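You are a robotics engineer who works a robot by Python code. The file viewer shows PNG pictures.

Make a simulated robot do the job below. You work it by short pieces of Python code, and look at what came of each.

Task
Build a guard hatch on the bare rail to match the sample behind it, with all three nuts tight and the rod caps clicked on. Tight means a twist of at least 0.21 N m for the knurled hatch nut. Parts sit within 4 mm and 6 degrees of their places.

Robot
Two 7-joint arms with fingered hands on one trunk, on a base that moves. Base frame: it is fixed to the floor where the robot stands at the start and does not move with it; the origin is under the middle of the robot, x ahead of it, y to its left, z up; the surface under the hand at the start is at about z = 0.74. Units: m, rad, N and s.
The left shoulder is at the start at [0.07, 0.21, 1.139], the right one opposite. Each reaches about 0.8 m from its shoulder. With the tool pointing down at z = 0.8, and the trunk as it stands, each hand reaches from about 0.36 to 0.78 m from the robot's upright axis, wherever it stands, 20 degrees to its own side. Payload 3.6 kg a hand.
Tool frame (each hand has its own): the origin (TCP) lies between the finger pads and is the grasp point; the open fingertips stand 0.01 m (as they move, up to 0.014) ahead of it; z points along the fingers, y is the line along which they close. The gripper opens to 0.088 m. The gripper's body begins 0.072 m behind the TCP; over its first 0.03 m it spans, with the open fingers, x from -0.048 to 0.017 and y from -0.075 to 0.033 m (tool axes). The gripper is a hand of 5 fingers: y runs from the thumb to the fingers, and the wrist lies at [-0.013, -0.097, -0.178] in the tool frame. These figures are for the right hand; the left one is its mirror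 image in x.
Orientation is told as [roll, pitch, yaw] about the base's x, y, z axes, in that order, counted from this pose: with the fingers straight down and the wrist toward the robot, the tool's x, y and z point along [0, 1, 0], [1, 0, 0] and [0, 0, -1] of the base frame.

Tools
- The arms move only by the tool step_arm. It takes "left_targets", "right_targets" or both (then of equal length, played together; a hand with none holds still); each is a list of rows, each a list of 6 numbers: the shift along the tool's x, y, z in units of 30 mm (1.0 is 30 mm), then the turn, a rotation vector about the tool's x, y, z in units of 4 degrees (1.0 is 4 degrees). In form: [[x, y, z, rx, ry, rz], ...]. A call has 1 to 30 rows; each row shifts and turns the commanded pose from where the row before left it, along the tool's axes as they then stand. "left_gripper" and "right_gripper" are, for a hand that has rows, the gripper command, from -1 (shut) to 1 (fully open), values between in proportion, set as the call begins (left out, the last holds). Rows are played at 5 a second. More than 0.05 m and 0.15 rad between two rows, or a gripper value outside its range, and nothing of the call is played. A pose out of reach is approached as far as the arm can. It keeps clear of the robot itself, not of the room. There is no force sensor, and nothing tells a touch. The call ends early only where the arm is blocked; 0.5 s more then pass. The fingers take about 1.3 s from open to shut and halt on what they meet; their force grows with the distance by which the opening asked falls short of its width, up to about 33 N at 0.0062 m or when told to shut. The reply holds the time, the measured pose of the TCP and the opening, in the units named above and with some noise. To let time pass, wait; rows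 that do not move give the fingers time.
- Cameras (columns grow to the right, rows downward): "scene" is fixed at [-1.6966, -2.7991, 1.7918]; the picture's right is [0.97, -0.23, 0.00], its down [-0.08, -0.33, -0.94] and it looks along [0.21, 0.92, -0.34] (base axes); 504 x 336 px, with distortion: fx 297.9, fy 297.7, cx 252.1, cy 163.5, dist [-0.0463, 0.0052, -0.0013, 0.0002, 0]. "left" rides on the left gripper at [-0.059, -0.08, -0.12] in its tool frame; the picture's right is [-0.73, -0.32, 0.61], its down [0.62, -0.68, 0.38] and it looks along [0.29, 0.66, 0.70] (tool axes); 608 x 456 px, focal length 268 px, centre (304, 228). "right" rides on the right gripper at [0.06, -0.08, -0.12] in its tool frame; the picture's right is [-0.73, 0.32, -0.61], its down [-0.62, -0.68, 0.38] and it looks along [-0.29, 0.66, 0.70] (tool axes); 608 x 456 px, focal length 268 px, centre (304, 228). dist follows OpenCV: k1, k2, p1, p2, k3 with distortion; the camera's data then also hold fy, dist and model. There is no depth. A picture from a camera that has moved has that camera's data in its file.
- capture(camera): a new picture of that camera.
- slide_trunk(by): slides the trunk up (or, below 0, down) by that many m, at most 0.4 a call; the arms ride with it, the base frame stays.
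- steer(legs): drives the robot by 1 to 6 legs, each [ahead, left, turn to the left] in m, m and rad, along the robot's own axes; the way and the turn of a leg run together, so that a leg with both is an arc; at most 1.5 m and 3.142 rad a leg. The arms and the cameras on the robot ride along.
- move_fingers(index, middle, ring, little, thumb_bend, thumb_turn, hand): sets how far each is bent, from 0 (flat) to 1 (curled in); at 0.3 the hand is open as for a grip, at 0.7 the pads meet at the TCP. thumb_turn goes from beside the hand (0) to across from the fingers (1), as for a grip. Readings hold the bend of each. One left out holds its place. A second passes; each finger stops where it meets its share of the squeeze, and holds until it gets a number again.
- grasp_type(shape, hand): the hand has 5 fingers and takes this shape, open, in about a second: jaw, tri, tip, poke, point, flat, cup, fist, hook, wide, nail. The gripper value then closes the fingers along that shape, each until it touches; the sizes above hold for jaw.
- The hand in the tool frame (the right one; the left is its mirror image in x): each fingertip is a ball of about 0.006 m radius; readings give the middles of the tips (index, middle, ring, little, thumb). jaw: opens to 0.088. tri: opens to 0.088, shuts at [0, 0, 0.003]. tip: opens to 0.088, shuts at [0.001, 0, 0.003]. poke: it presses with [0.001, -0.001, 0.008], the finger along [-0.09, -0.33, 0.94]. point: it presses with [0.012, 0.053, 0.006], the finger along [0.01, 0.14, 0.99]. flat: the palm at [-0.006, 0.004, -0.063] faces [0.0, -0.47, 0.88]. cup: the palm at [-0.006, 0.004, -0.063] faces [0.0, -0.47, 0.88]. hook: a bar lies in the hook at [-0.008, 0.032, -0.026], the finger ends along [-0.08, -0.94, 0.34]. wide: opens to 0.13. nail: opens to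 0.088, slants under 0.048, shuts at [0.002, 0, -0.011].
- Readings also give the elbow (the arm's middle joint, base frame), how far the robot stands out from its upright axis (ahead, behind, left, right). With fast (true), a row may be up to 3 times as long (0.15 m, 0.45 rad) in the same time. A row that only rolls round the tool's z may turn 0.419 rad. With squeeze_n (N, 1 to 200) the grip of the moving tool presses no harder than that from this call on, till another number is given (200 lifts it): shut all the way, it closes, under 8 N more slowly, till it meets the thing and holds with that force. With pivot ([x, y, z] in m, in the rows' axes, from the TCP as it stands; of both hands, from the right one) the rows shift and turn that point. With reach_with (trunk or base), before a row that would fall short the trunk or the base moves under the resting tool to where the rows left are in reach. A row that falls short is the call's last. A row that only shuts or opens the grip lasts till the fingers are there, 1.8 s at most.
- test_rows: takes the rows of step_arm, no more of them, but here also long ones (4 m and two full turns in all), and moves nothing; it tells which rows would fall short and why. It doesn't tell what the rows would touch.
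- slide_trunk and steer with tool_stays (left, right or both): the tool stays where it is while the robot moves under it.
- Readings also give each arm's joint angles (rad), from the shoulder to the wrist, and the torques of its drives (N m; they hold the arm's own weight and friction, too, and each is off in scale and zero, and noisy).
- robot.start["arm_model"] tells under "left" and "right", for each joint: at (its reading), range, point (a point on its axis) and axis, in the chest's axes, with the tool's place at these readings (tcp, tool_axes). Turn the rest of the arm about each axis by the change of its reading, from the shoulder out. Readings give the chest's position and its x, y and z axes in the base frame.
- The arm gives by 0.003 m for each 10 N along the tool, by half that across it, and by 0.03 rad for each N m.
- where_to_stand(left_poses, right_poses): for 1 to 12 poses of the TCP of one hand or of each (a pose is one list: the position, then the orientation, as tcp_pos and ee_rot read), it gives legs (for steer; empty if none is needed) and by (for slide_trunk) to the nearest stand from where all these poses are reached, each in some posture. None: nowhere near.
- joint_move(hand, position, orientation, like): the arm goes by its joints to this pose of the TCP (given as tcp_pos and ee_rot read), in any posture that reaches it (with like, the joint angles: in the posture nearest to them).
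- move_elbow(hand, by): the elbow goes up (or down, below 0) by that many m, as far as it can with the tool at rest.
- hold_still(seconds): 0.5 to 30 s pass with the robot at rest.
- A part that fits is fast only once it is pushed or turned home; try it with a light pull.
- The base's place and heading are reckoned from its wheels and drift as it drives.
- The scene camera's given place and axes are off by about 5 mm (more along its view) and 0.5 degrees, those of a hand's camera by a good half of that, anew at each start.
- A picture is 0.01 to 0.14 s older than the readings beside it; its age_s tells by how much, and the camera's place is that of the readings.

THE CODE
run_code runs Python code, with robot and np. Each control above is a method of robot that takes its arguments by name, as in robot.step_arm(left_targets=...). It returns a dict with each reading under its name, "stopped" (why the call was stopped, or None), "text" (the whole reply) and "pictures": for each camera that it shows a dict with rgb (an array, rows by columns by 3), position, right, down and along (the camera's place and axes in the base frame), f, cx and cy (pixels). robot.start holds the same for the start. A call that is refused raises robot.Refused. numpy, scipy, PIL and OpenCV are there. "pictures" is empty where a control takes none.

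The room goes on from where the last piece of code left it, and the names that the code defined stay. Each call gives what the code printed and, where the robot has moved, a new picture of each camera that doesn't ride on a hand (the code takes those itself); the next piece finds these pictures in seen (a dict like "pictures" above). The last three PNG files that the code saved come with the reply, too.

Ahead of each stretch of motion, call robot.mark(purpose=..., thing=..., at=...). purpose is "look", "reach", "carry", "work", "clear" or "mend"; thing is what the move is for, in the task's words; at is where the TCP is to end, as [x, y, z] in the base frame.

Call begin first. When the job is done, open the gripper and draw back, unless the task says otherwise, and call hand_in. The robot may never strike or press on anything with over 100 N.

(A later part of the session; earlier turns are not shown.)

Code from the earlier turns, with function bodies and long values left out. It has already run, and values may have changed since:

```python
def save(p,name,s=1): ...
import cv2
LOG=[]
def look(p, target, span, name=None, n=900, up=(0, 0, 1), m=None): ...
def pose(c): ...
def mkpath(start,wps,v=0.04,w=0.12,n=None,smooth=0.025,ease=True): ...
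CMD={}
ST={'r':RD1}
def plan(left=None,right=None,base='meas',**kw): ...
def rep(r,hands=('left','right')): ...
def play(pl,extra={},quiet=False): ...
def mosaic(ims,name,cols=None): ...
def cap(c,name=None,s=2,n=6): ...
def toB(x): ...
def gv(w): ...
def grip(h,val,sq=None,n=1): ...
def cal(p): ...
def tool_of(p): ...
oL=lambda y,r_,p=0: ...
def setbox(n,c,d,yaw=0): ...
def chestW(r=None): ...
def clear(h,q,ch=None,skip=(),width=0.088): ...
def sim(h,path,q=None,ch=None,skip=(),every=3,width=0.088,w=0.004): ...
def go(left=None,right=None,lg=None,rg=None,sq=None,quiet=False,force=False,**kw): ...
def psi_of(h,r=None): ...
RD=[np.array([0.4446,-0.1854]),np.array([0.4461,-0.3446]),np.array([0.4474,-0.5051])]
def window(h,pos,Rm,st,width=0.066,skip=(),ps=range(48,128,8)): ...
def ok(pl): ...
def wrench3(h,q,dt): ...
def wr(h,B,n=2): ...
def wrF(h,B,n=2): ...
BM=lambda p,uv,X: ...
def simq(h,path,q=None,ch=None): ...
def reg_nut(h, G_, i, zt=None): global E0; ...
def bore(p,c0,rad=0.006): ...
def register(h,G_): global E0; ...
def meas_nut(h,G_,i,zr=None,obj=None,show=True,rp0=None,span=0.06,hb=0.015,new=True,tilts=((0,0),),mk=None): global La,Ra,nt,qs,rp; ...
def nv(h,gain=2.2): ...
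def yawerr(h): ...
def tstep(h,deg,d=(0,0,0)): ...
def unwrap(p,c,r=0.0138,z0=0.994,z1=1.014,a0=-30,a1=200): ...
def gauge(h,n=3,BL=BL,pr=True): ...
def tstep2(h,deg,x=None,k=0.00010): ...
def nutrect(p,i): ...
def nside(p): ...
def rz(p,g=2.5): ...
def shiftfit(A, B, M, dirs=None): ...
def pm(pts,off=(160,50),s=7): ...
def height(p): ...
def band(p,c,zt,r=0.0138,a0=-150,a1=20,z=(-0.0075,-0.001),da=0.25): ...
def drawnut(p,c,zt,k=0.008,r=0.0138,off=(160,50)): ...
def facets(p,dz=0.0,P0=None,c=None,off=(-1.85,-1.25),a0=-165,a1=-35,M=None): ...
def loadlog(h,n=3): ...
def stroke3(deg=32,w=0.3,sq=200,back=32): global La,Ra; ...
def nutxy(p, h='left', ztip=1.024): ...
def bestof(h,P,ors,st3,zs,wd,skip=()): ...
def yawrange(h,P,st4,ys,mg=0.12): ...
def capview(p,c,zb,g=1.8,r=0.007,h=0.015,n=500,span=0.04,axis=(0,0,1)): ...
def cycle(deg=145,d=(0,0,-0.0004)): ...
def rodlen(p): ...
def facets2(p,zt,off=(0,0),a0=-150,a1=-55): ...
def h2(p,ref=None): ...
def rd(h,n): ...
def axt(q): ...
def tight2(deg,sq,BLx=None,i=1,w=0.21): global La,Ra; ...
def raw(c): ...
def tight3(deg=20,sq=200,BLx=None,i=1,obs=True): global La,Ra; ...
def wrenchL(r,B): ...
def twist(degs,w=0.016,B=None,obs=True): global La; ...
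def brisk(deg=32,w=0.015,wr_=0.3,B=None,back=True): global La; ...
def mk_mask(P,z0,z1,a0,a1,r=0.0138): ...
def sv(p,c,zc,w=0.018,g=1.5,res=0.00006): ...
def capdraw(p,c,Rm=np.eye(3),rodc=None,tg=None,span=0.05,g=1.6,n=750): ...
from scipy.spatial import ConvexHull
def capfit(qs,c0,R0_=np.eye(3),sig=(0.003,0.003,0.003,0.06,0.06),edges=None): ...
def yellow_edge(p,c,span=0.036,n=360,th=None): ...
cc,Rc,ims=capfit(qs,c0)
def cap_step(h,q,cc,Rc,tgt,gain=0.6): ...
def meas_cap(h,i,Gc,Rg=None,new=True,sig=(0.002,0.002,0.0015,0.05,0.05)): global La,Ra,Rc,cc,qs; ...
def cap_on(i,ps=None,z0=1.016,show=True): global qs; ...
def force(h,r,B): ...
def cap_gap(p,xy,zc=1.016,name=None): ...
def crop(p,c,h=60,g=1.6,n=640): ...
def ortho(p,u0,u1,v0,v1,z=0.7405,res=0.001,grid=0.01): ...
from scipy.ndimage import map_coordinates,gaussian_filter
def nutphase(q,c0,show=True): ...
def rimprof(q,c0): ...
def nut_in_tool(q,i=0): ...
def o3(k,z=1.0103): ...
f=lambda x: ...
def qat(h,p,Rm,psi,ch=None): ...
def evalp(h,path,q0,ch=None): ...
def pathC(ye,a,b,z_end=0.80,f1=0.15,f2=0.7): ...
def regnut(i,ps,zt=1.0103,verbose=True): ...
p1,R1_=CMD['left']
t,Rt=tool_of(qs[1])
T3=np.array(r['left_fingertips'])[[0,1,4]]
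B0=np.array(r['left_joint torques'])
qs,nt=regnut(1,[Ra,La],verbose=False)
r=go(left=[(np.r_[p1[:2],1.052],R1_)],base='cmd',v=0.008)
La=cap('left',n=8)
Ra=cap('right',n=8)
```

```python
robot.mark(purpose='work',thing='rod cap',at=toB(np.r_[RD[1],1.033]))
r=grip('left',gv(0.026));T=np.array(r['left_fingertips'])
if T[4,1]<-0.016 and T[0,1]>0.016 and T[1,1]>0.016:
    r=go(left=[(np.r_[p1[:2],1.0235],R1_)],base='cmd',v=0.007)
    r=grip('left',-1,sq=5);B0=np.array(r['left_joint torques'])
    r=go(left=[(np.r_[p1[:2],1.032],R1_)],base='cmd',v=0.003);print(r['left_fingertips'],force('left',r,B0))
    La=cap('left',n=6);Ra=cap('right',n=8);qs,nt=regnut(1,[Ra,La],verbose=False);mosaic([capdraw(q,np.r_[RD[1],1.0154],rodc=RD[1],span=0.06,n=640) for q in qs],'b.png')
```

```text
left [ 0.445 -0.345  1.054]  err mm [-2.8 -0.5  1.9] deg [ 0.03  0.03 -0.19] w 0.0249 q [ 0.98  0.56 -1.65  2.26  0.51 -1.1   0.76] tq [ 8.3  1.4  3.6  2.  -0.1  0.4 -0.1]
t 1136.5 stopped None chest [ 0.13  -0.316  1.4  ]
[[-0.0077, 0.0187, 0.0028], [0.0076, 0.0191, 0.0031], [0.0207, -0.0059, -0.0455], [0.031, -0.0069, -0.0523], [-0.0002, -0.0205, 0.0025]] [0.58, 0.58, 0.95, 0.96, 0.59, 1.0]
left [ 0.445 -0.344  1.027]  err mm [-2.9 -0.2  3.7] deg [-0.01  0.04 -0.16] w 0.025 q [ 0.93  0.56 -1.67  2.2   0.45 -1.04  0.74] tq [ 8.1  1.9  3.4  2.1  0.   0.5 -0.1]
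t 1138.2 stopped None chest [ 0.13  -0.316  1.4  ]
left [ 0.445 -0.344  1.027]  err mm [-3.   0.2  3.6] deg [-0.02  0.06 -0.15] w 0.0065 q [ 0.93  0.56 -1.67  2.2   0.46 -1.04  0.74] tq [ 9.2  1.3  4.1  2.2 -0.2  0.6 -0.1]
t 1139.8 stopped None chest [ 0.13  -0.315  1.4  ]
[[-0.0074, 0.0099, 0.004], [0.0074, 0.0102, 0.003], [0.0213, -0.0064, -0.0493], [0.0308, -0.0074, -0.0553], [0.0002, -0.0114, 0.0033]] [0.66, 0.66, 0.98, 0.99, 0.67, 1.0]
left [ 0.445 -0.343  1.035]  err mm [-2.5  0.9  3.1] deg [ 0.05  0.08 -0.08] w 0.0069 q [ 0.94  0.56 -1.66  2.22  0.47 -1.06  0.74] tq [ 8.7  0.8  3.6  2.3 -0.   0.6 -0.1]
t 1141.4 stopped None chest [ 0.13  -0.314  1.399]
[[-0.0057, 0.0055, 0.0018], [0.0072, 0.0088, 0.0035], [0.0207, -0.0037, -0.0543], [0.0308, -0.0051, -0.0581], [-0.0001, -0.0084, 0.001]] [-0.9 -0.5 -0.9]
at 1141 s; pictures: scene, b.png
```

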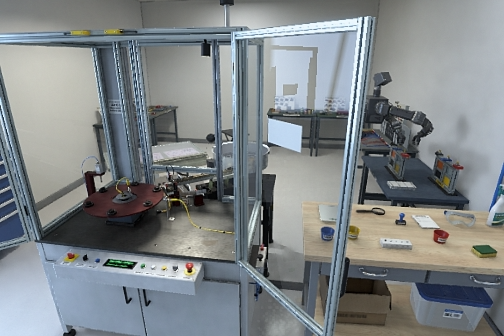

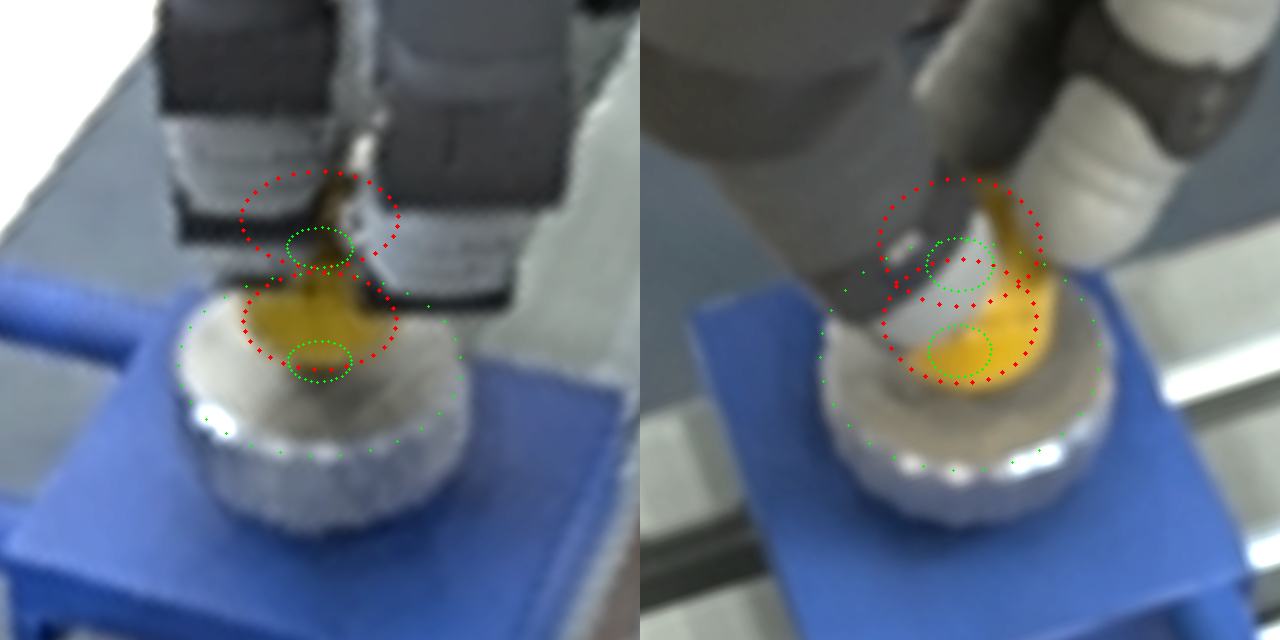

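```python
setbox('cap2',np.r_[RD[1],1.0227],(0.015,0.015,0.015));A=np.array([0.736,0.153]);cp_,cR=chestW()
for z in (1.24,1.22,1.20,1.18,1.16):
    for y in (-30,0,30):
        print(z,y,end=' ');window('left',np.r_[A,0.750],oL(y,0),(cp_[0],cp_[1],z,0),0.03,ps=range(56,144,16))
qr=np.array(ST['r']['right_joint angles'])
for dz in (0,0.1,0.16,0.2,0.22,0.24,0.26): print(dz,clear('right',qr,(cp_-[0,0,dz],cR),width=0.03)[:3])
```

```text
1.24 -30 out
1.24 0 out
1.24 30 56:0.59/73k 72:0.59/73k 88:0.59/73k 104:0.59/73k 120:0.59/73k 136:0.35/73k
1.22 -30 out
1.22 0 56:0.49/75k 72:0.49/75k 88:0.49/75k 104:0.49/74k 120:0.47/75k 136:0.01/75k
1.22 30 56:0.70/73k 72:0.73/73k 88:0.73/73k 104:0.73/73k 120:0.64/73k 136:0.30/73k
1.2 -30 out
1.2 0 56:0.65/75k 72:0.65/75k 88:0.65/75k 104:0.65/74k 120:0.65/74k 136:0.14/75k
1.2 30 56:0.62/73k 72:0.69/73k 88:0.76/73k 104:0.83/73k 120:0.60/73k 136:0.25/73k
1.18 -30 out
1.18 0 56:0.68/75k 72:0.76/75k 88:0.76/74k 104:0.76/74k 120:0.63/74k 136:0.26/75k
1.18 30 56:0.56/73k 72:0.63/73k 88:0.71/73k 104:0.80/73k 120:0.56/73k 136:0.21/73k
1.16 -30 out
1.16 0 56:0.62/75k 72:0.73/75k 88:0.85/74k 104:0.85/74k 120:0.59/74k 136:0.22/75k
1.16 30 56:0.50/73k 72:0.57/73k 88:0.66/73k 104:0.76/73k 120:0.52/73k 136:0.16/73k
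0 [(0.102, 'hatch', 'fing'), (0.103, 'f_red', 'fing'), (0.107, 'cap3', 'thumb')]
0.1 [(0.063, 'hatch', 'fing'), (0.075, 'f_red', 'th'), (0.08, 'cap3', 'cam')]
0.16 [(0.039, 'f_red', 'cam'), (0.051, 'nut3', 'cam'), (0.054, 'cap3', 'cam')]
0.2 [(0.028, 'f_red', 'cam'), (0.036, 'hatch', 'cam'), (0.045, 'nut3', 'cam')]
0.22 [(0.028, 'f_red', 'cam'), (0.036, 'hatch', 'cam'), (0.047, 'nut3', 'cam')]
0.24 [(0.033, 'f_red', 'cam'), (0.036, 'hatch', 'cam'), (0.054, 'nut3', 'cam')]
0.26 [(0.03, 'f_red', 'fore'), (0.036, 'hatch', 'cam'), (0.06, 'rod3', 'cam')]
at 1141 s; pictures: none, as the robot has not moved
```

```python
p1=CMD['left'][0];q0=np.array(ST['r']['left_joint angles'])
for dz,ye in ((0.15,40),(0.17,35),(0.18,30)):
    wps=[(np.r_[p1[:2],1.07],oL(-60,0),0.015),(np.array([0.50,-0.24,1.085]),oL(-45,0)),(np.array([0.62,-0.03,1.06]),oL(0,0)),(np.r_[A+[-0.01,-0.015],0.83+dz],oL(ye-3,0)),(np.r_[A,0.795+dz],oL(ye,0),0.025)]
    path=mkpath(CMD['left'],wps,v=0.04);q,s,Q=evalp('left',path,q0);ch=(cp_-[0,0,dz],cR)
    dn=mkpath((np.r_[A,0.795],oL(ye,0)),[(np.r_[A,0.75],oL(ye,0))],v=0.015);q2_,s2,_=evalp('left',dn,q,ch)
    back=mkpath((np.r_[A,0.78+dz],oL(ye,0)),[(np.array([0.66,0.07,1.02]),oL(ye-25,0)),(np.array([0.52,-0.12,1.075]),oL(-45,0)),(np.r_[RD[0],1.072],oL(-65,0)),(np.r_[RD[0],1.046],oL(-65,0),0.01)],v=0.035);q3_,s3,_=evalp('left',back,q2_)
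    print(dz,ye,len(path),q.round(2),s,'|',q2_.round(2),s2,clear('left',q2_,ch,width=0.03)[:2],'|',q3_.round(2),s3)
```

```text
0.15 40 22 [ 0.93  0.76 -1.34  0.84  0.69 -0.73  1.2 ] err 0.000 mg 0.17 min|q6| 0.73 dq 0.19 | [ 0.89  0.59 -1.32  0.52  0.73 -0.57  1.1 ] err 0.000 mg 0.49 min|q6| 0.57 dq 0.10 [(0.055, 'table', 'th'), (0.075, 'other', 'kn')] | [ 0.88  1.16 -1.56  2.37  0.79 -0.71  0.22] err 0.000 mg 0.11 min|q6| 0.57 dq 0.36
0.17 35 22 [ 0.95  0.83 -1.35  0.94  0.73 -0.72  1.12] err 0.000 mg 0.17 min|q6| 0.72 dq 0.18 | [ 0.9   0.7  -1.34  0.7   0.75 -0.59  1.06] err 0.000 mg 0.67 min|q6| 0.59 dq 0.07 [(0.055, 'table', 'th'), (0.074, 'other', 'kn')] | [ 0.87  1.16 -1.55  2.37  0.79 -0.72  0.22] err 0.000 mg 0.11 min|q6| 0.59 dq 0.27
0.18 30 22 [ 0.96  0.87 -1.36  0.98  0.79 -0.69  1.01] err 0.000 mg 0.17 min|q6| 0.69 dq 0.17 | [ 0.91  0.75 -1.35  0.77  0.81 -0.57  0.96] err 0.000 mg 0.73 min|q6| 0.57 dq 0.06 [(0.055, 'table', 'th'), (0.073, 'other', 'kn')] | [ 0.87  1.16 -1.55  2.37  0.79 -0.72  0.21] err 0.000 mg 0.11 min|q6| 0.57 dq 0.25
at 1141 s; pictures: none, as the robot has not moved
```

```python
dz,ye=0.17,35
wps=[(np.r_[p1[:2],1.07],oL(-60,0),0.015),(np.array([0.50,-0.24,1.085]),oL(-45,0)),(np.array([0.62,-0.03,1.06]),oL(0,0)),(np.r_[A+[-0.01,-0.015],0.83+dz],oL(ye-3,0)),(np.r_[A,0.797+dz],oL(ye,0),0.025)]
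pl=plan(left=wps,base='cmd',v=0.04);sim('left',pl['left'],skip=('rod2','cap2','nut2'),width=0.03,every=0)
if ok(pl):
    robot.mark(purpose='reach',thing='rod cap',at=toB(np.r_[A,0.753]))
    r=play(pl,{'left_gripper':gv(0.029)})
    if not r['stopped'] and abs(pose('left')[0][2]-0.967)<0.006:
        CR_=CMD['right'];r=robot.slide_trunk(by=-dz);CMD.clear();rep(r)
        La=cap('left',n=8);save(La,'a.png',2)
        c,Rm,ims=capfit([La],np.r_[A,0.7405],np.eye(3),sig=(0.005,0.005,0.00005,0.001,0.001));print(c,(c[:2]-A)*1e3);mosaic([ims[0],capdraw(La,c,Rm,n=720)],'b.png')
```

```text
worst [((0.028, 'fing', 0), 'f_blue'), ((0.037, 'fing', 0), 'hatch'), ((0.071, 'thumb', 7), 'rod1'), ((0.075, 'thumb', 7), 'nut1')]
left [0.735 0.155 0.969]  err mm [-1.4  2.   2.5] deg [-0.1   0.38 -0.01] w 0.0297 q [ 0.97  0.86 -1.38  0.97  0.75 -0.73  1.13] tq [12.   5.9  3.6 -0.5 -0.   0.2 -0.1]
t 1146.4 stopped None chest [ 0.13  -0.314  1.4  ]
left [0.735 0.153 0.8  ]  w 0.0297 q [ 0.97  0.86 -1.38  0.97  0.75 -0.73  1.13] tq [11.3  5.7  3.2 -0.3  0.   0.4 -0.1]
right [ 0.553 -0.449  0.901]  w 0.0308 q [ 1.48  0.86 -1.93  1.77  2.1  -0.86 -1.3 ] tq [11.3  0.4  6.3  0.5  0.4 -0.1  0.2]
t 1148.9 stopped None chest [ 0.13  -0.313  1.23 ]
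[0.737 0.152 0.741] [ 0.903 -0.61 ]
at 1149 s; pictures: scene, a.png, b.png
```

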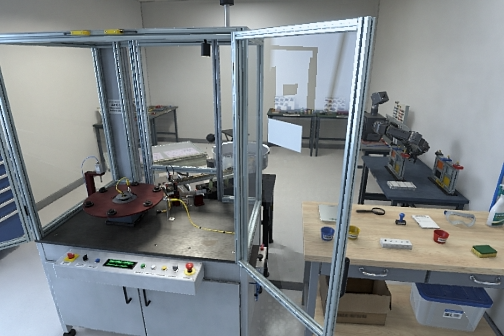

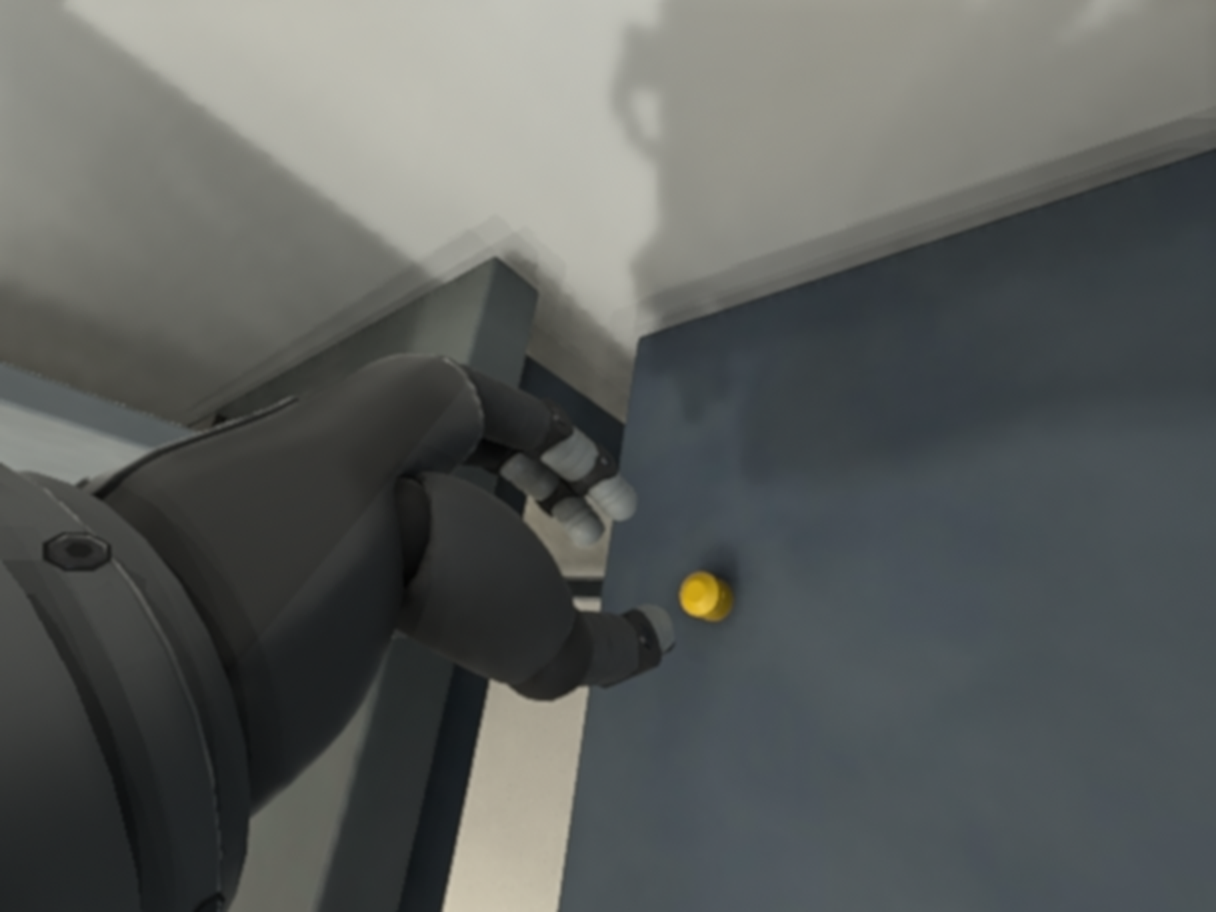

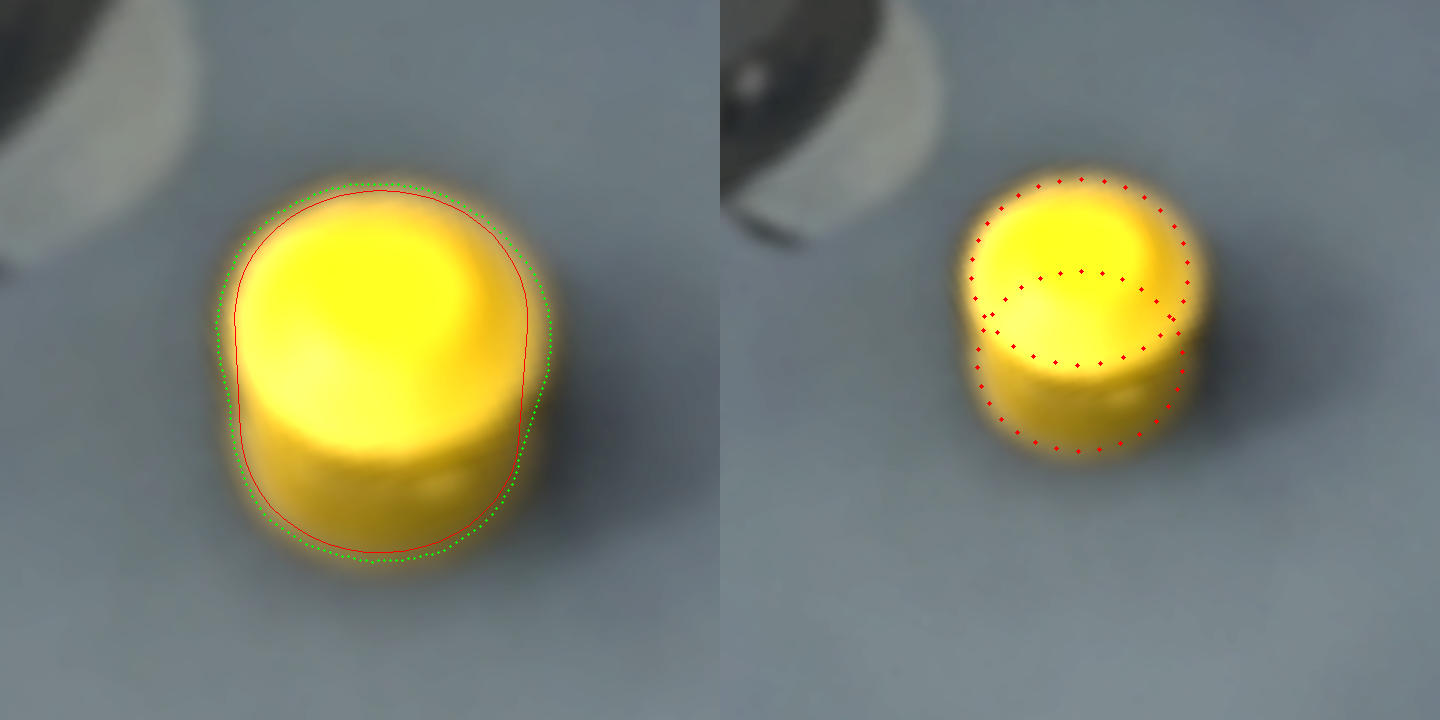

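```python
Cc=c.copy();Rg_=oL(35,0);tg=np.r_[Cc[:2],0.7525]-Rg_@np.array([0.0006,0,0])
robot.mark(purpose='reach',thing='rod cap',at=toB(tg))
r=go(left=[(np.r_[tg[:2],0.775],Rg_),(tg,Rg_,0.008)],base='meas',v=0.012,smooth=0.008)
La=cap('left',n=8);c,Rm,ims=capfit([La],Cc,np.eye(3),sig=(0.004,0.004,0.00005,0.001,0.001));t,Rt=tool_of(La);gc=Rt.T@(c-t)*1e3;print(c,'in tool',gc.round(1),r['left_fingertips'])
mosaic([ims[0],capdraw(La,c,Rm,n=720,span=0.07)],'b.png')
```

```text
left [0.737 0.151 0.754]  err mm [-0.6 -0.9  1.1] deg [ 0.04 -0.05 -0.01] w 0.0297 q [ 0.91  0.72 -1.37  0.74  0.75 -0.6   1.1 ] tq [11.6  6.6  2.7 -0.2 -0.1  0.2 -0. ]
t 1151.4 stopped None chest [ 0.13  -0.314  1.23 ]
[0.737 0.153 0.741] in tool [ 1.5  1.  13.1] [[-0.0072, 0.0197, 0.003], [0.0072, 0.02, 0.0035], [0.0206, -0.006, -0.0468], [0.0312, -0.0069, -0.0526], [-0.0001, -0.0202, 0.0012]]
at 1151 s; pictures: scene, b.png
```

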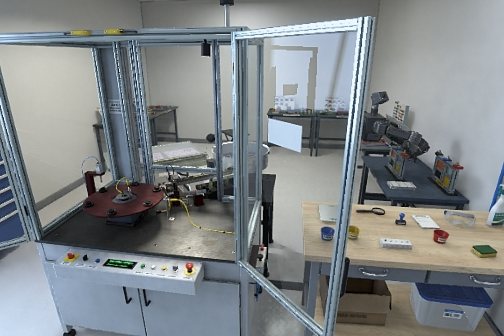

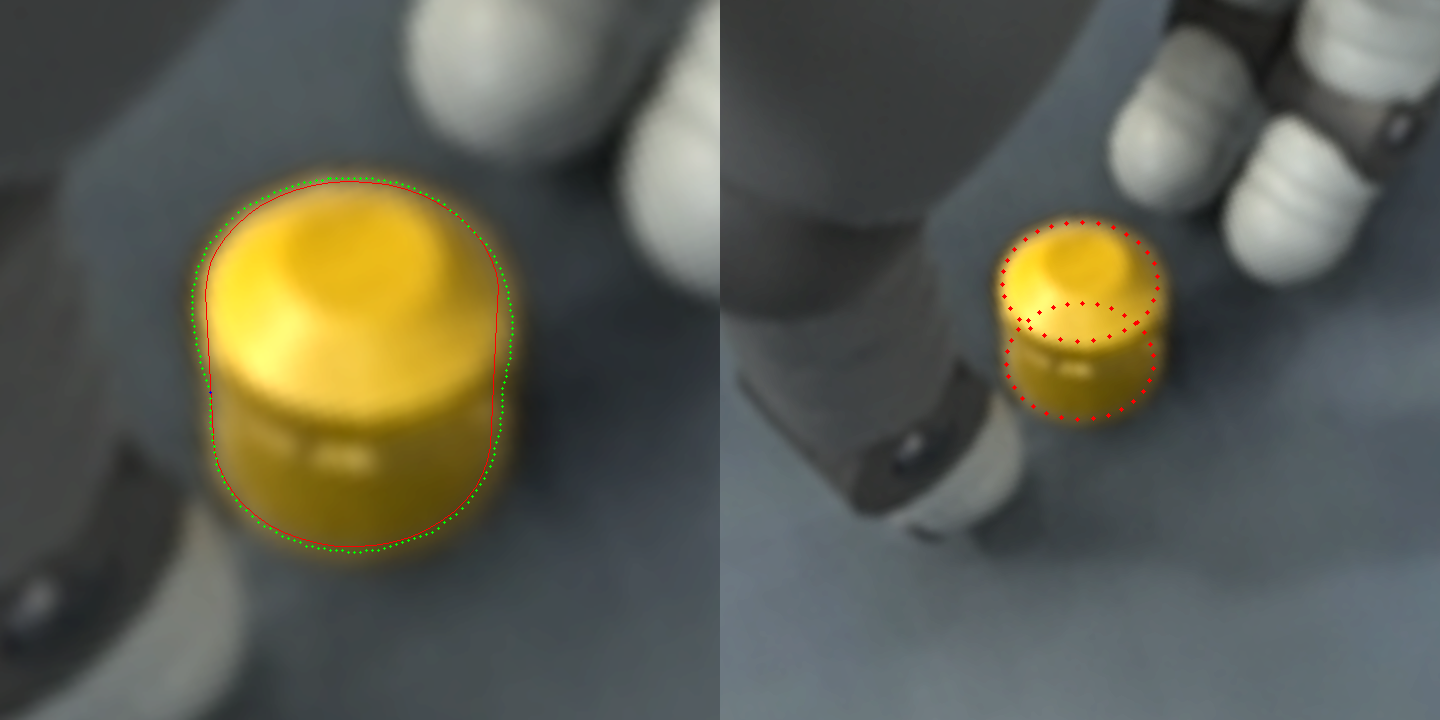

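```python
p1,R1_=CMD['left'];d=np.array([0.0007,0.0006,0.0009])
r=robot.step_arm(left_targets=[[float(x) for x in d/0.03]+[0,0,0],[0]*6],left_gripper=-1,squeeze_n=5);CMD['left']=(p1+R1_@d,R1_);rep(r,('left',));print(r['left_fingertips'],r['left_bend'])
La=cap('left',n=8)
c,Rm,ims=capfit([La],c,np.eye(3),sig=(0.003,0.003,0.0003,0.02,0.02));t,Rt=tool_of(La);print(c,'in tool',(Rt.T@(c-t)*1e3).round(1),np.degrees(Rm[:2,2]))
mosaic([ims[0],capdraw(La,c,Rm,n=720,span=0.07)],'b.png')
```

```text
left [0.737 0.152 0.751]  err mm [-0.4 -0.8 -0.2] deg [ 0.06 -0.15 -0.03] w 0.01 q [ 0.91  0.72 -1.37  0.73  0.75 -0.59  1.09] tq [11.9  6.   2.3  0.2  0.   0.2 -0.1]
t 1152.4 stopped None chest [ 0.13  -0.314  1.23 ]
[[-0.0077, 0.0088, 0.004], [0.0069, 0.0103, 0.0041], [0.0206, -0.006, -0.0468], [0.0312, -0.0069, -0.0526], [-0.0001, -0.0144, 0.0021]] [0.67, 0.66, 0.95, 0.96, 0.63, 1.0]
[0.736 0.151 0.741] in tool [ 0.  -1.5 10.7] [-0.185  0.529]
at 1152 s; pictures: scene, b.png
```

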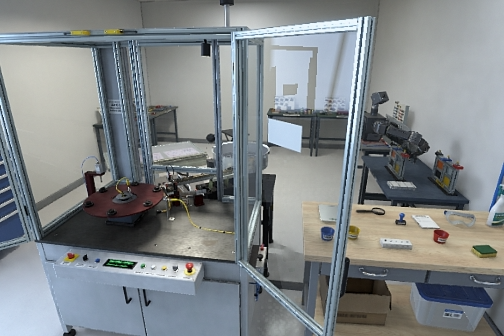

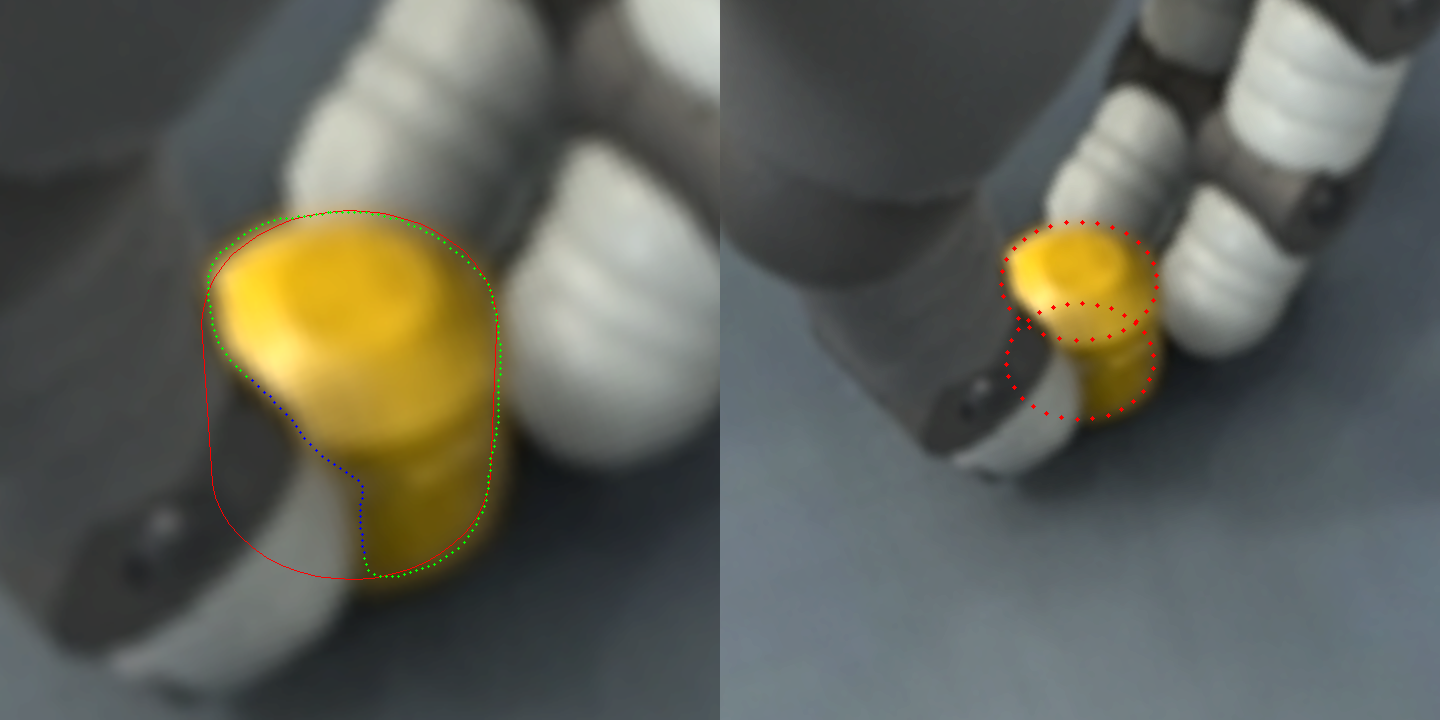

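```python
GC=Rt.T@(c-t);RG=Rt.T@np.eye(3);p1,R1_=CMD['left']
robot.mark(purpose='carry',thing='rod cap',at=toB(np.r_[RD[0],1.028]))
r=go(left=[(p1+[0,0,0.016],R1_)],base='cmd',v=0.008,quiet=True)
r=robot.slide_trunk(by=0.17);CMD.clear();rep(r);print(r['left_fingertips'])
if r['left_width']>0.004:
    Rh=oL(-68,0);hov=np.r_[RD[0],1.035]-Rh@GC
    wps=[(np.array([0.68,0.09,1.0]),oL(12,0)),(np.array([0.54,-0.10,1.072]),oL(-42,0)),(np.r_[hov[:2]+[0.012,0.004],1.068],Rh),(np.r_[hov[:2],1.058],Rh,0.012),(hov,Rh,0.01)]
    pl=plan(left=wps,base='meas',v=0.035,smooth=0.02);q0=np.array(ST['r']['left_joint angles']);q,s,Q=evalp('left',pl['left'],q0);print(len(pl['left']),q.round(2),s)
    sim('left',pl['left'],width=0.012,every=0);print([np.round(x[0],3).tolist() for x in pl['left'][-8:]])
    if ok(pl):
        r=play(pl);print(r['left_fingertips'],psi_of('left'));GC,RG=meas_cap('left',0,GC,RG)
```

```text
left [0.738 0.151 0.937]  w 0.0062 q [ 0.94  0.77 -1.39  0.82  0.75 -0.64  1.12] tq [12.1  6.5  3.2 -0.  -0.1  0.1 -0.1]
right [ 0.553 -0.449  1.069]  w 0.0308 q [ 1.48  0.86 -1.94  1.77  2.1  -0.86 -1.3 ] tq [12.3  1.4  6.4  0.9  0.2 -0.1  0.3]
t 1156.5 stopped None chest [ 0.131 -0.316  1.4  ]
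[[-0.0078, 0.0057, 0.0025], [0.0051, 0.0079, 0.0042], [0.0218, -0.0053, -0.0533], [0.0309, -0.0055, -0.0579], [0.0, -0.0131, 0.0031]]
21 [ 0.92  1.16 -1.59  2.36  0.85 -0.69  0.13] err 0.000 mg 0.14 min|q6| 0.63 dq 0.22
worst [((0.015, 'thumb', 20), 'rod1'), ((0.029, 'fing', 20), 'nut1'), ((0.033, 'thumb', 20), 'f_pin'), ((0.042, 'fing', 20), 'f_black')]
[[0.53, -0.109, 1.071], [0.51, -0.13, 1.071], [0.489, -0.151, 1.07], [0.469, -0.171, 1.068], [0.454, -0.183, 1.064], [0.447, -0.186, 1.057], [0.445, -0.187, 1.049], [0.445, -0.187, 1.046]]
left [ 0.443 -0.186  1.045]  err mm [-1.8  0.7 -0.3] deg [ 0.25 -0.1   0.07] w 0.0086 q [ 0.97  1.17 -1.66  2.37  0.83 -0.68  0.17] tq [ 6.8  4.2  3.   1.8  0.1  0.7 -0. ]
t 1161.3 stopped None chest [ 0.129 -0.314  1.401]
[[-0.0078, 0.0057, 0.0025], [0.0067, 0.0074, 0.003], [0.0216, -0.0038, -0.0541], [0.0309, -0.0055, -0.0579], [-0.0013, -0.0132, 0.0023]] (0, 92, 0.15)
cap bottom off [-2.9 -1.2] z 1.0359 top leans [3.1 6.2] in tool [-2.4 -1.2 10.2]
at 1161 s; pictures: scene, m.png
```

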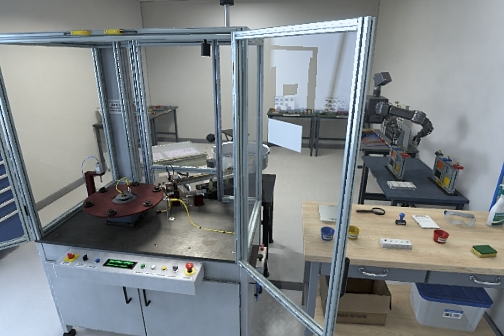

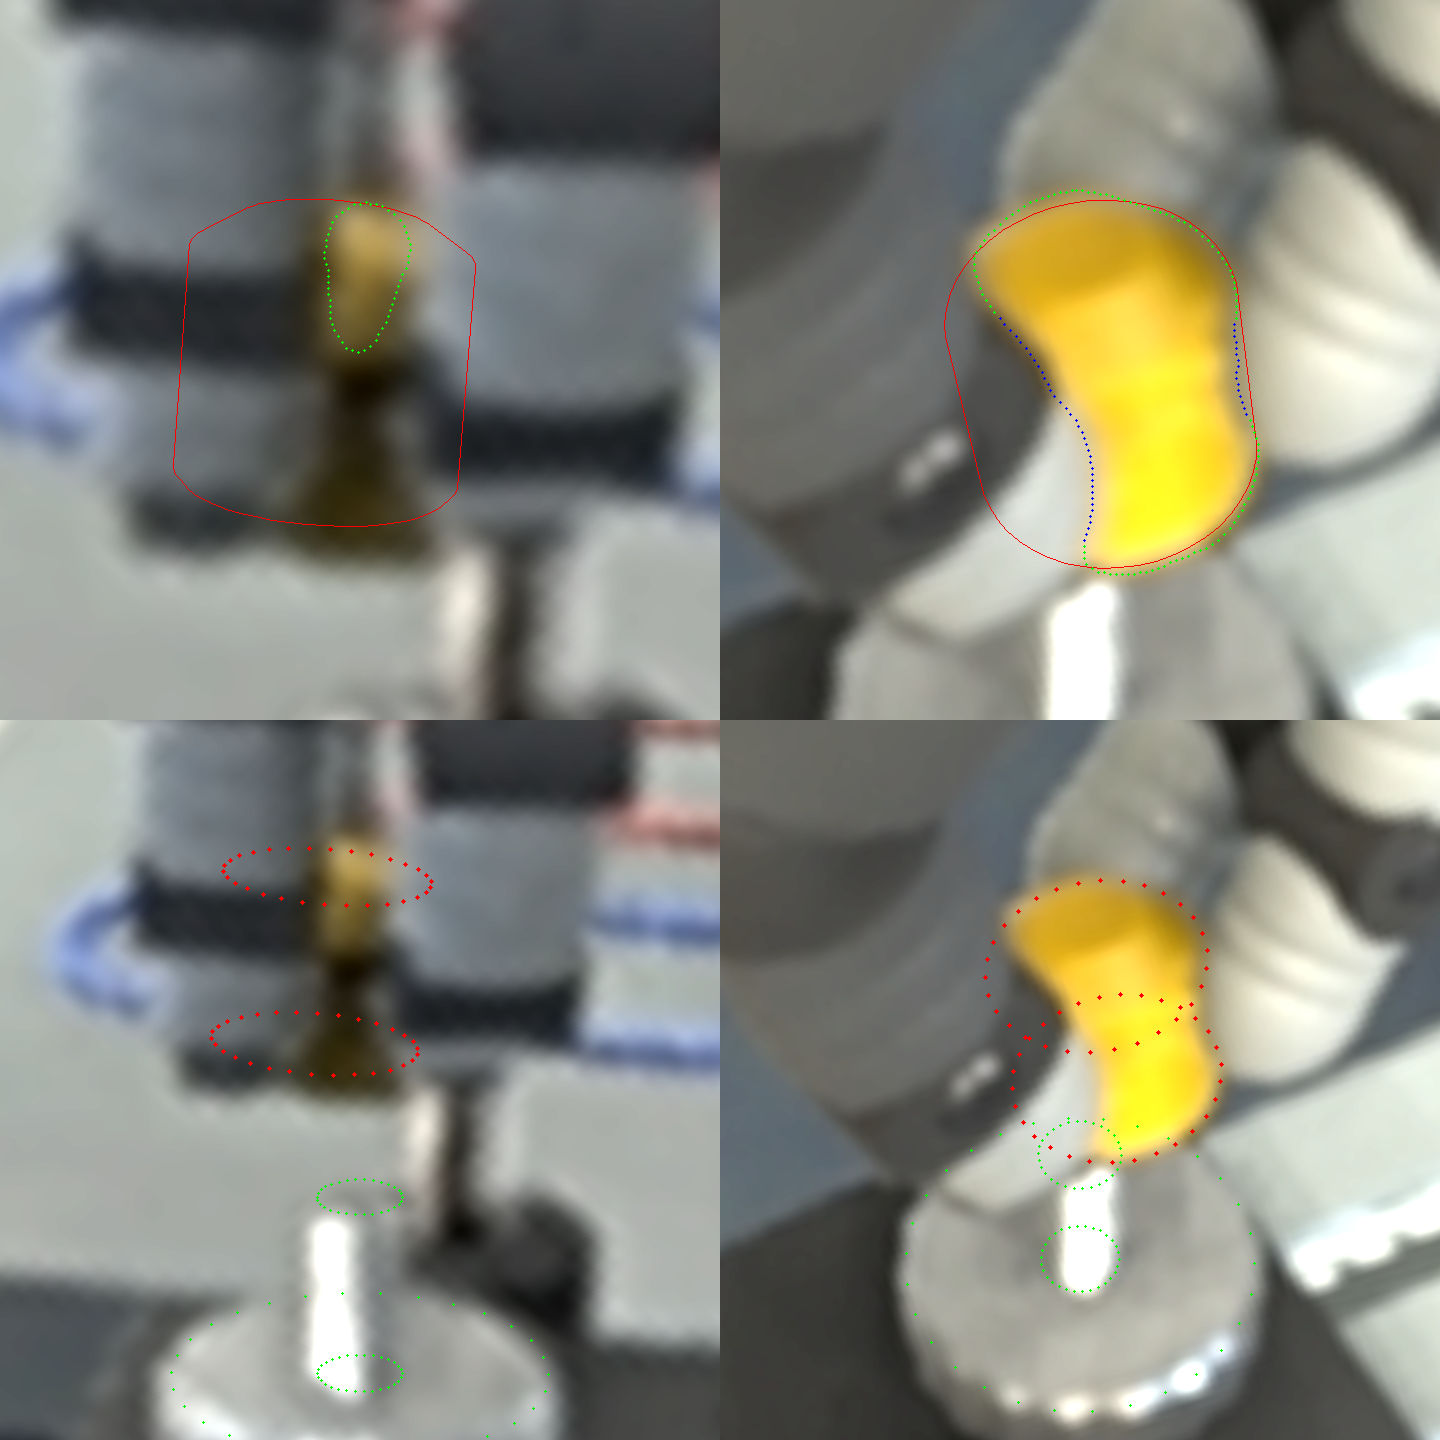

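```python
def yedge2(p,c,span=0.036,n=360):
    q=look(p,c,span,n=n);im=gaussian_filter(q['rgb'].astype(float),(1.5,1.5,0));f=(np.minimum(im[...,0],im[...,1])-im[...,2])/(im.max(2)+12)
    pk=np.percentile(f[110:250,110:250],97);M=(f>pk*0.45).astype(np.uint8)
    nl,lab,stt,cen=cv2.connectedComponentsWithStats(M);k=[i for i in range(1,nl) if stt[i,4]>250 and np.hypot(*(cen[i]-n/2))<n*0.3];M=np.isin(lab,k).astype(np.uint8)
    cs=np.vstack([x[:,0] for x in cv2.findContours(M,cv2.RETR_EXTERNAL,cv2.CHAIN_APPROX_NONE)[0]]).astype(float)
    hull=ConvexHull(cs);dd=(cs@hull.equations[:,:2].T+hull.equations[:,2]).max(1)
    return q,cs[::3],(dd>-3.0)[::3]
def meas2(i,G,Rg=None,new=True,sig=(0.001,0.001,0.0015,0.06,0.06)):
    global La,Ra,qs,cc,Rc
    if new: La=cap('left',n=10);Ra=cap('right',n=12)
    qs,nt=regnut(i,[Ra,La],verbose=False);t,Rt=tool_of(qs[1]);c0=t+Rt@G;R0_=np.eye(3) if Rg is None else Rt@Rg
    E=[yedge2(q,c0+[0,0,0.007]) for q in qs];cc,Rc,ims=capfit(qs,c0,R0_,sig=sig,edges=E)
    print('cap bottom off',((cc[:2]-RD[i])*1e3).round(1),'z',cc[2].round(4),'top leans',np.degrees(Rc[:2,2]).round(1),'in tool',(Rt.T@(cc-t)*1e3).round(1))
    tg=np.r_[RD[i],cc[2]-0.003];mosaic(ims+[capdraw(q,cc,Rc,rodc=RD[i],tg=tg,n=720,g=1.3) for q in qs],'m.png',cols=2);return Rt.T@(cc-t),Rt.T@Rc
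G_,R_g=meas2(0,np.array([-0.0005,-0.001,0.0112]),None,new=True)
```

```text
cap bottom off [-3.1 -0.3] z 1.0358 top leans [ 8.3 -8.2] in tool [-2.2 -2.2 10.3]
at 1161 s; pictures: m.png
```

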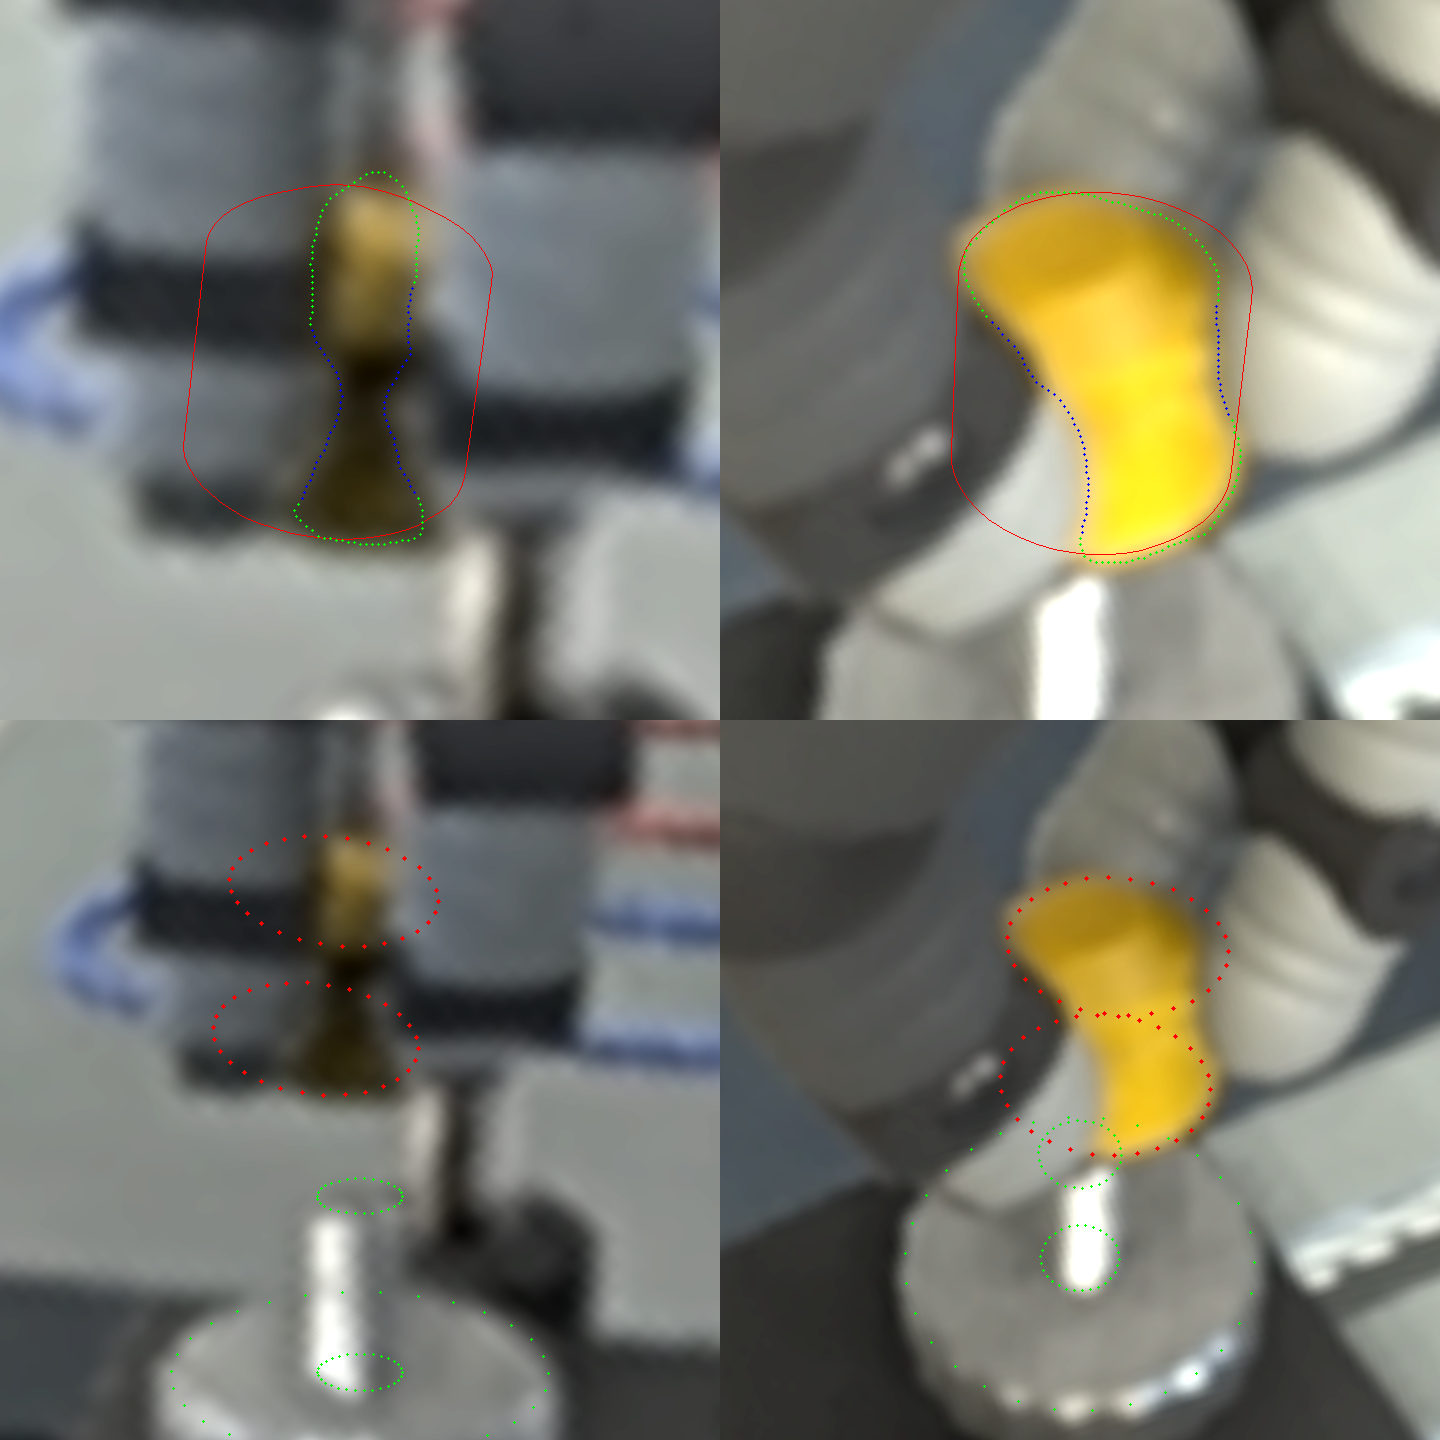

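```python
Ls_=[p for p in LOG[656:] if p['cam']=='left']
for p in Ls_: print(p['id'],tool_of(cal(p))[0].round(4),end='; ')
def rc(p,c=(308,278),h=30,n=600,g=1.2):
    im=np.asarray(p['rgb'])[c[1]-h:c[1]+h,c[0]-h:c[0]+h];im=cv2.resize(np.clip(im.astype(float)*g,0,255).astype(np.uint8),(n,n),interpolation=cv2.INTER_LANCZOS4).copy()
    for a in range(0,n,50):
        for b in range(0,n,50): cv2.circle(im,(a,b),1,(255,0,0),-1)
    cv2.putText(im,str(p['id']),(5,20),0,0.7,(0,255,0),2);return im
ids=[p['id'] for p in Ls_];pk=[p for p in Ls_ if tool_of(cal(p))[0][2]<0.76]
mosaic([rc(pk[-2]),rc(pk[-1]),rc(Ls_[-1]),rc(pk[0]),rc(pk[1]),rc(LOG[663])],'b.png',cols=3)
```

```text
656 [ 0.447 -0.182  1.007]; 658 [0.292 0.117 0.796]; 659 [0.293 0.12  0.755]; 660 [0.293 0.118 0.753]; 661 [ 0.444 -0.347  1.049]; 663 [ 0.445 -0.345  1.04 ]; 665 [ 0.445 -0.345  1.031]; 667 [ 0.446 -0.345  1.048]; 669 [ 0.446 -0.344  1.048]; 671 [ 0.443 -0.347  1.034]; 673 [ 0.442 -0.346  1.031]; 675 [ 0.445 -0.345  1.054]; 677 [ 0.445 -0.343  1.035]; 679 [0.735 0.153 0.8  ]; 680 [0.737 0.151 0.754]; 681 [0.737 0.152 0.751]; 682 [ 0.443 -0.186  1.045]; 684 [ 0.443 -0.186  1.045];
at 1161 s; pictures: b.png
```

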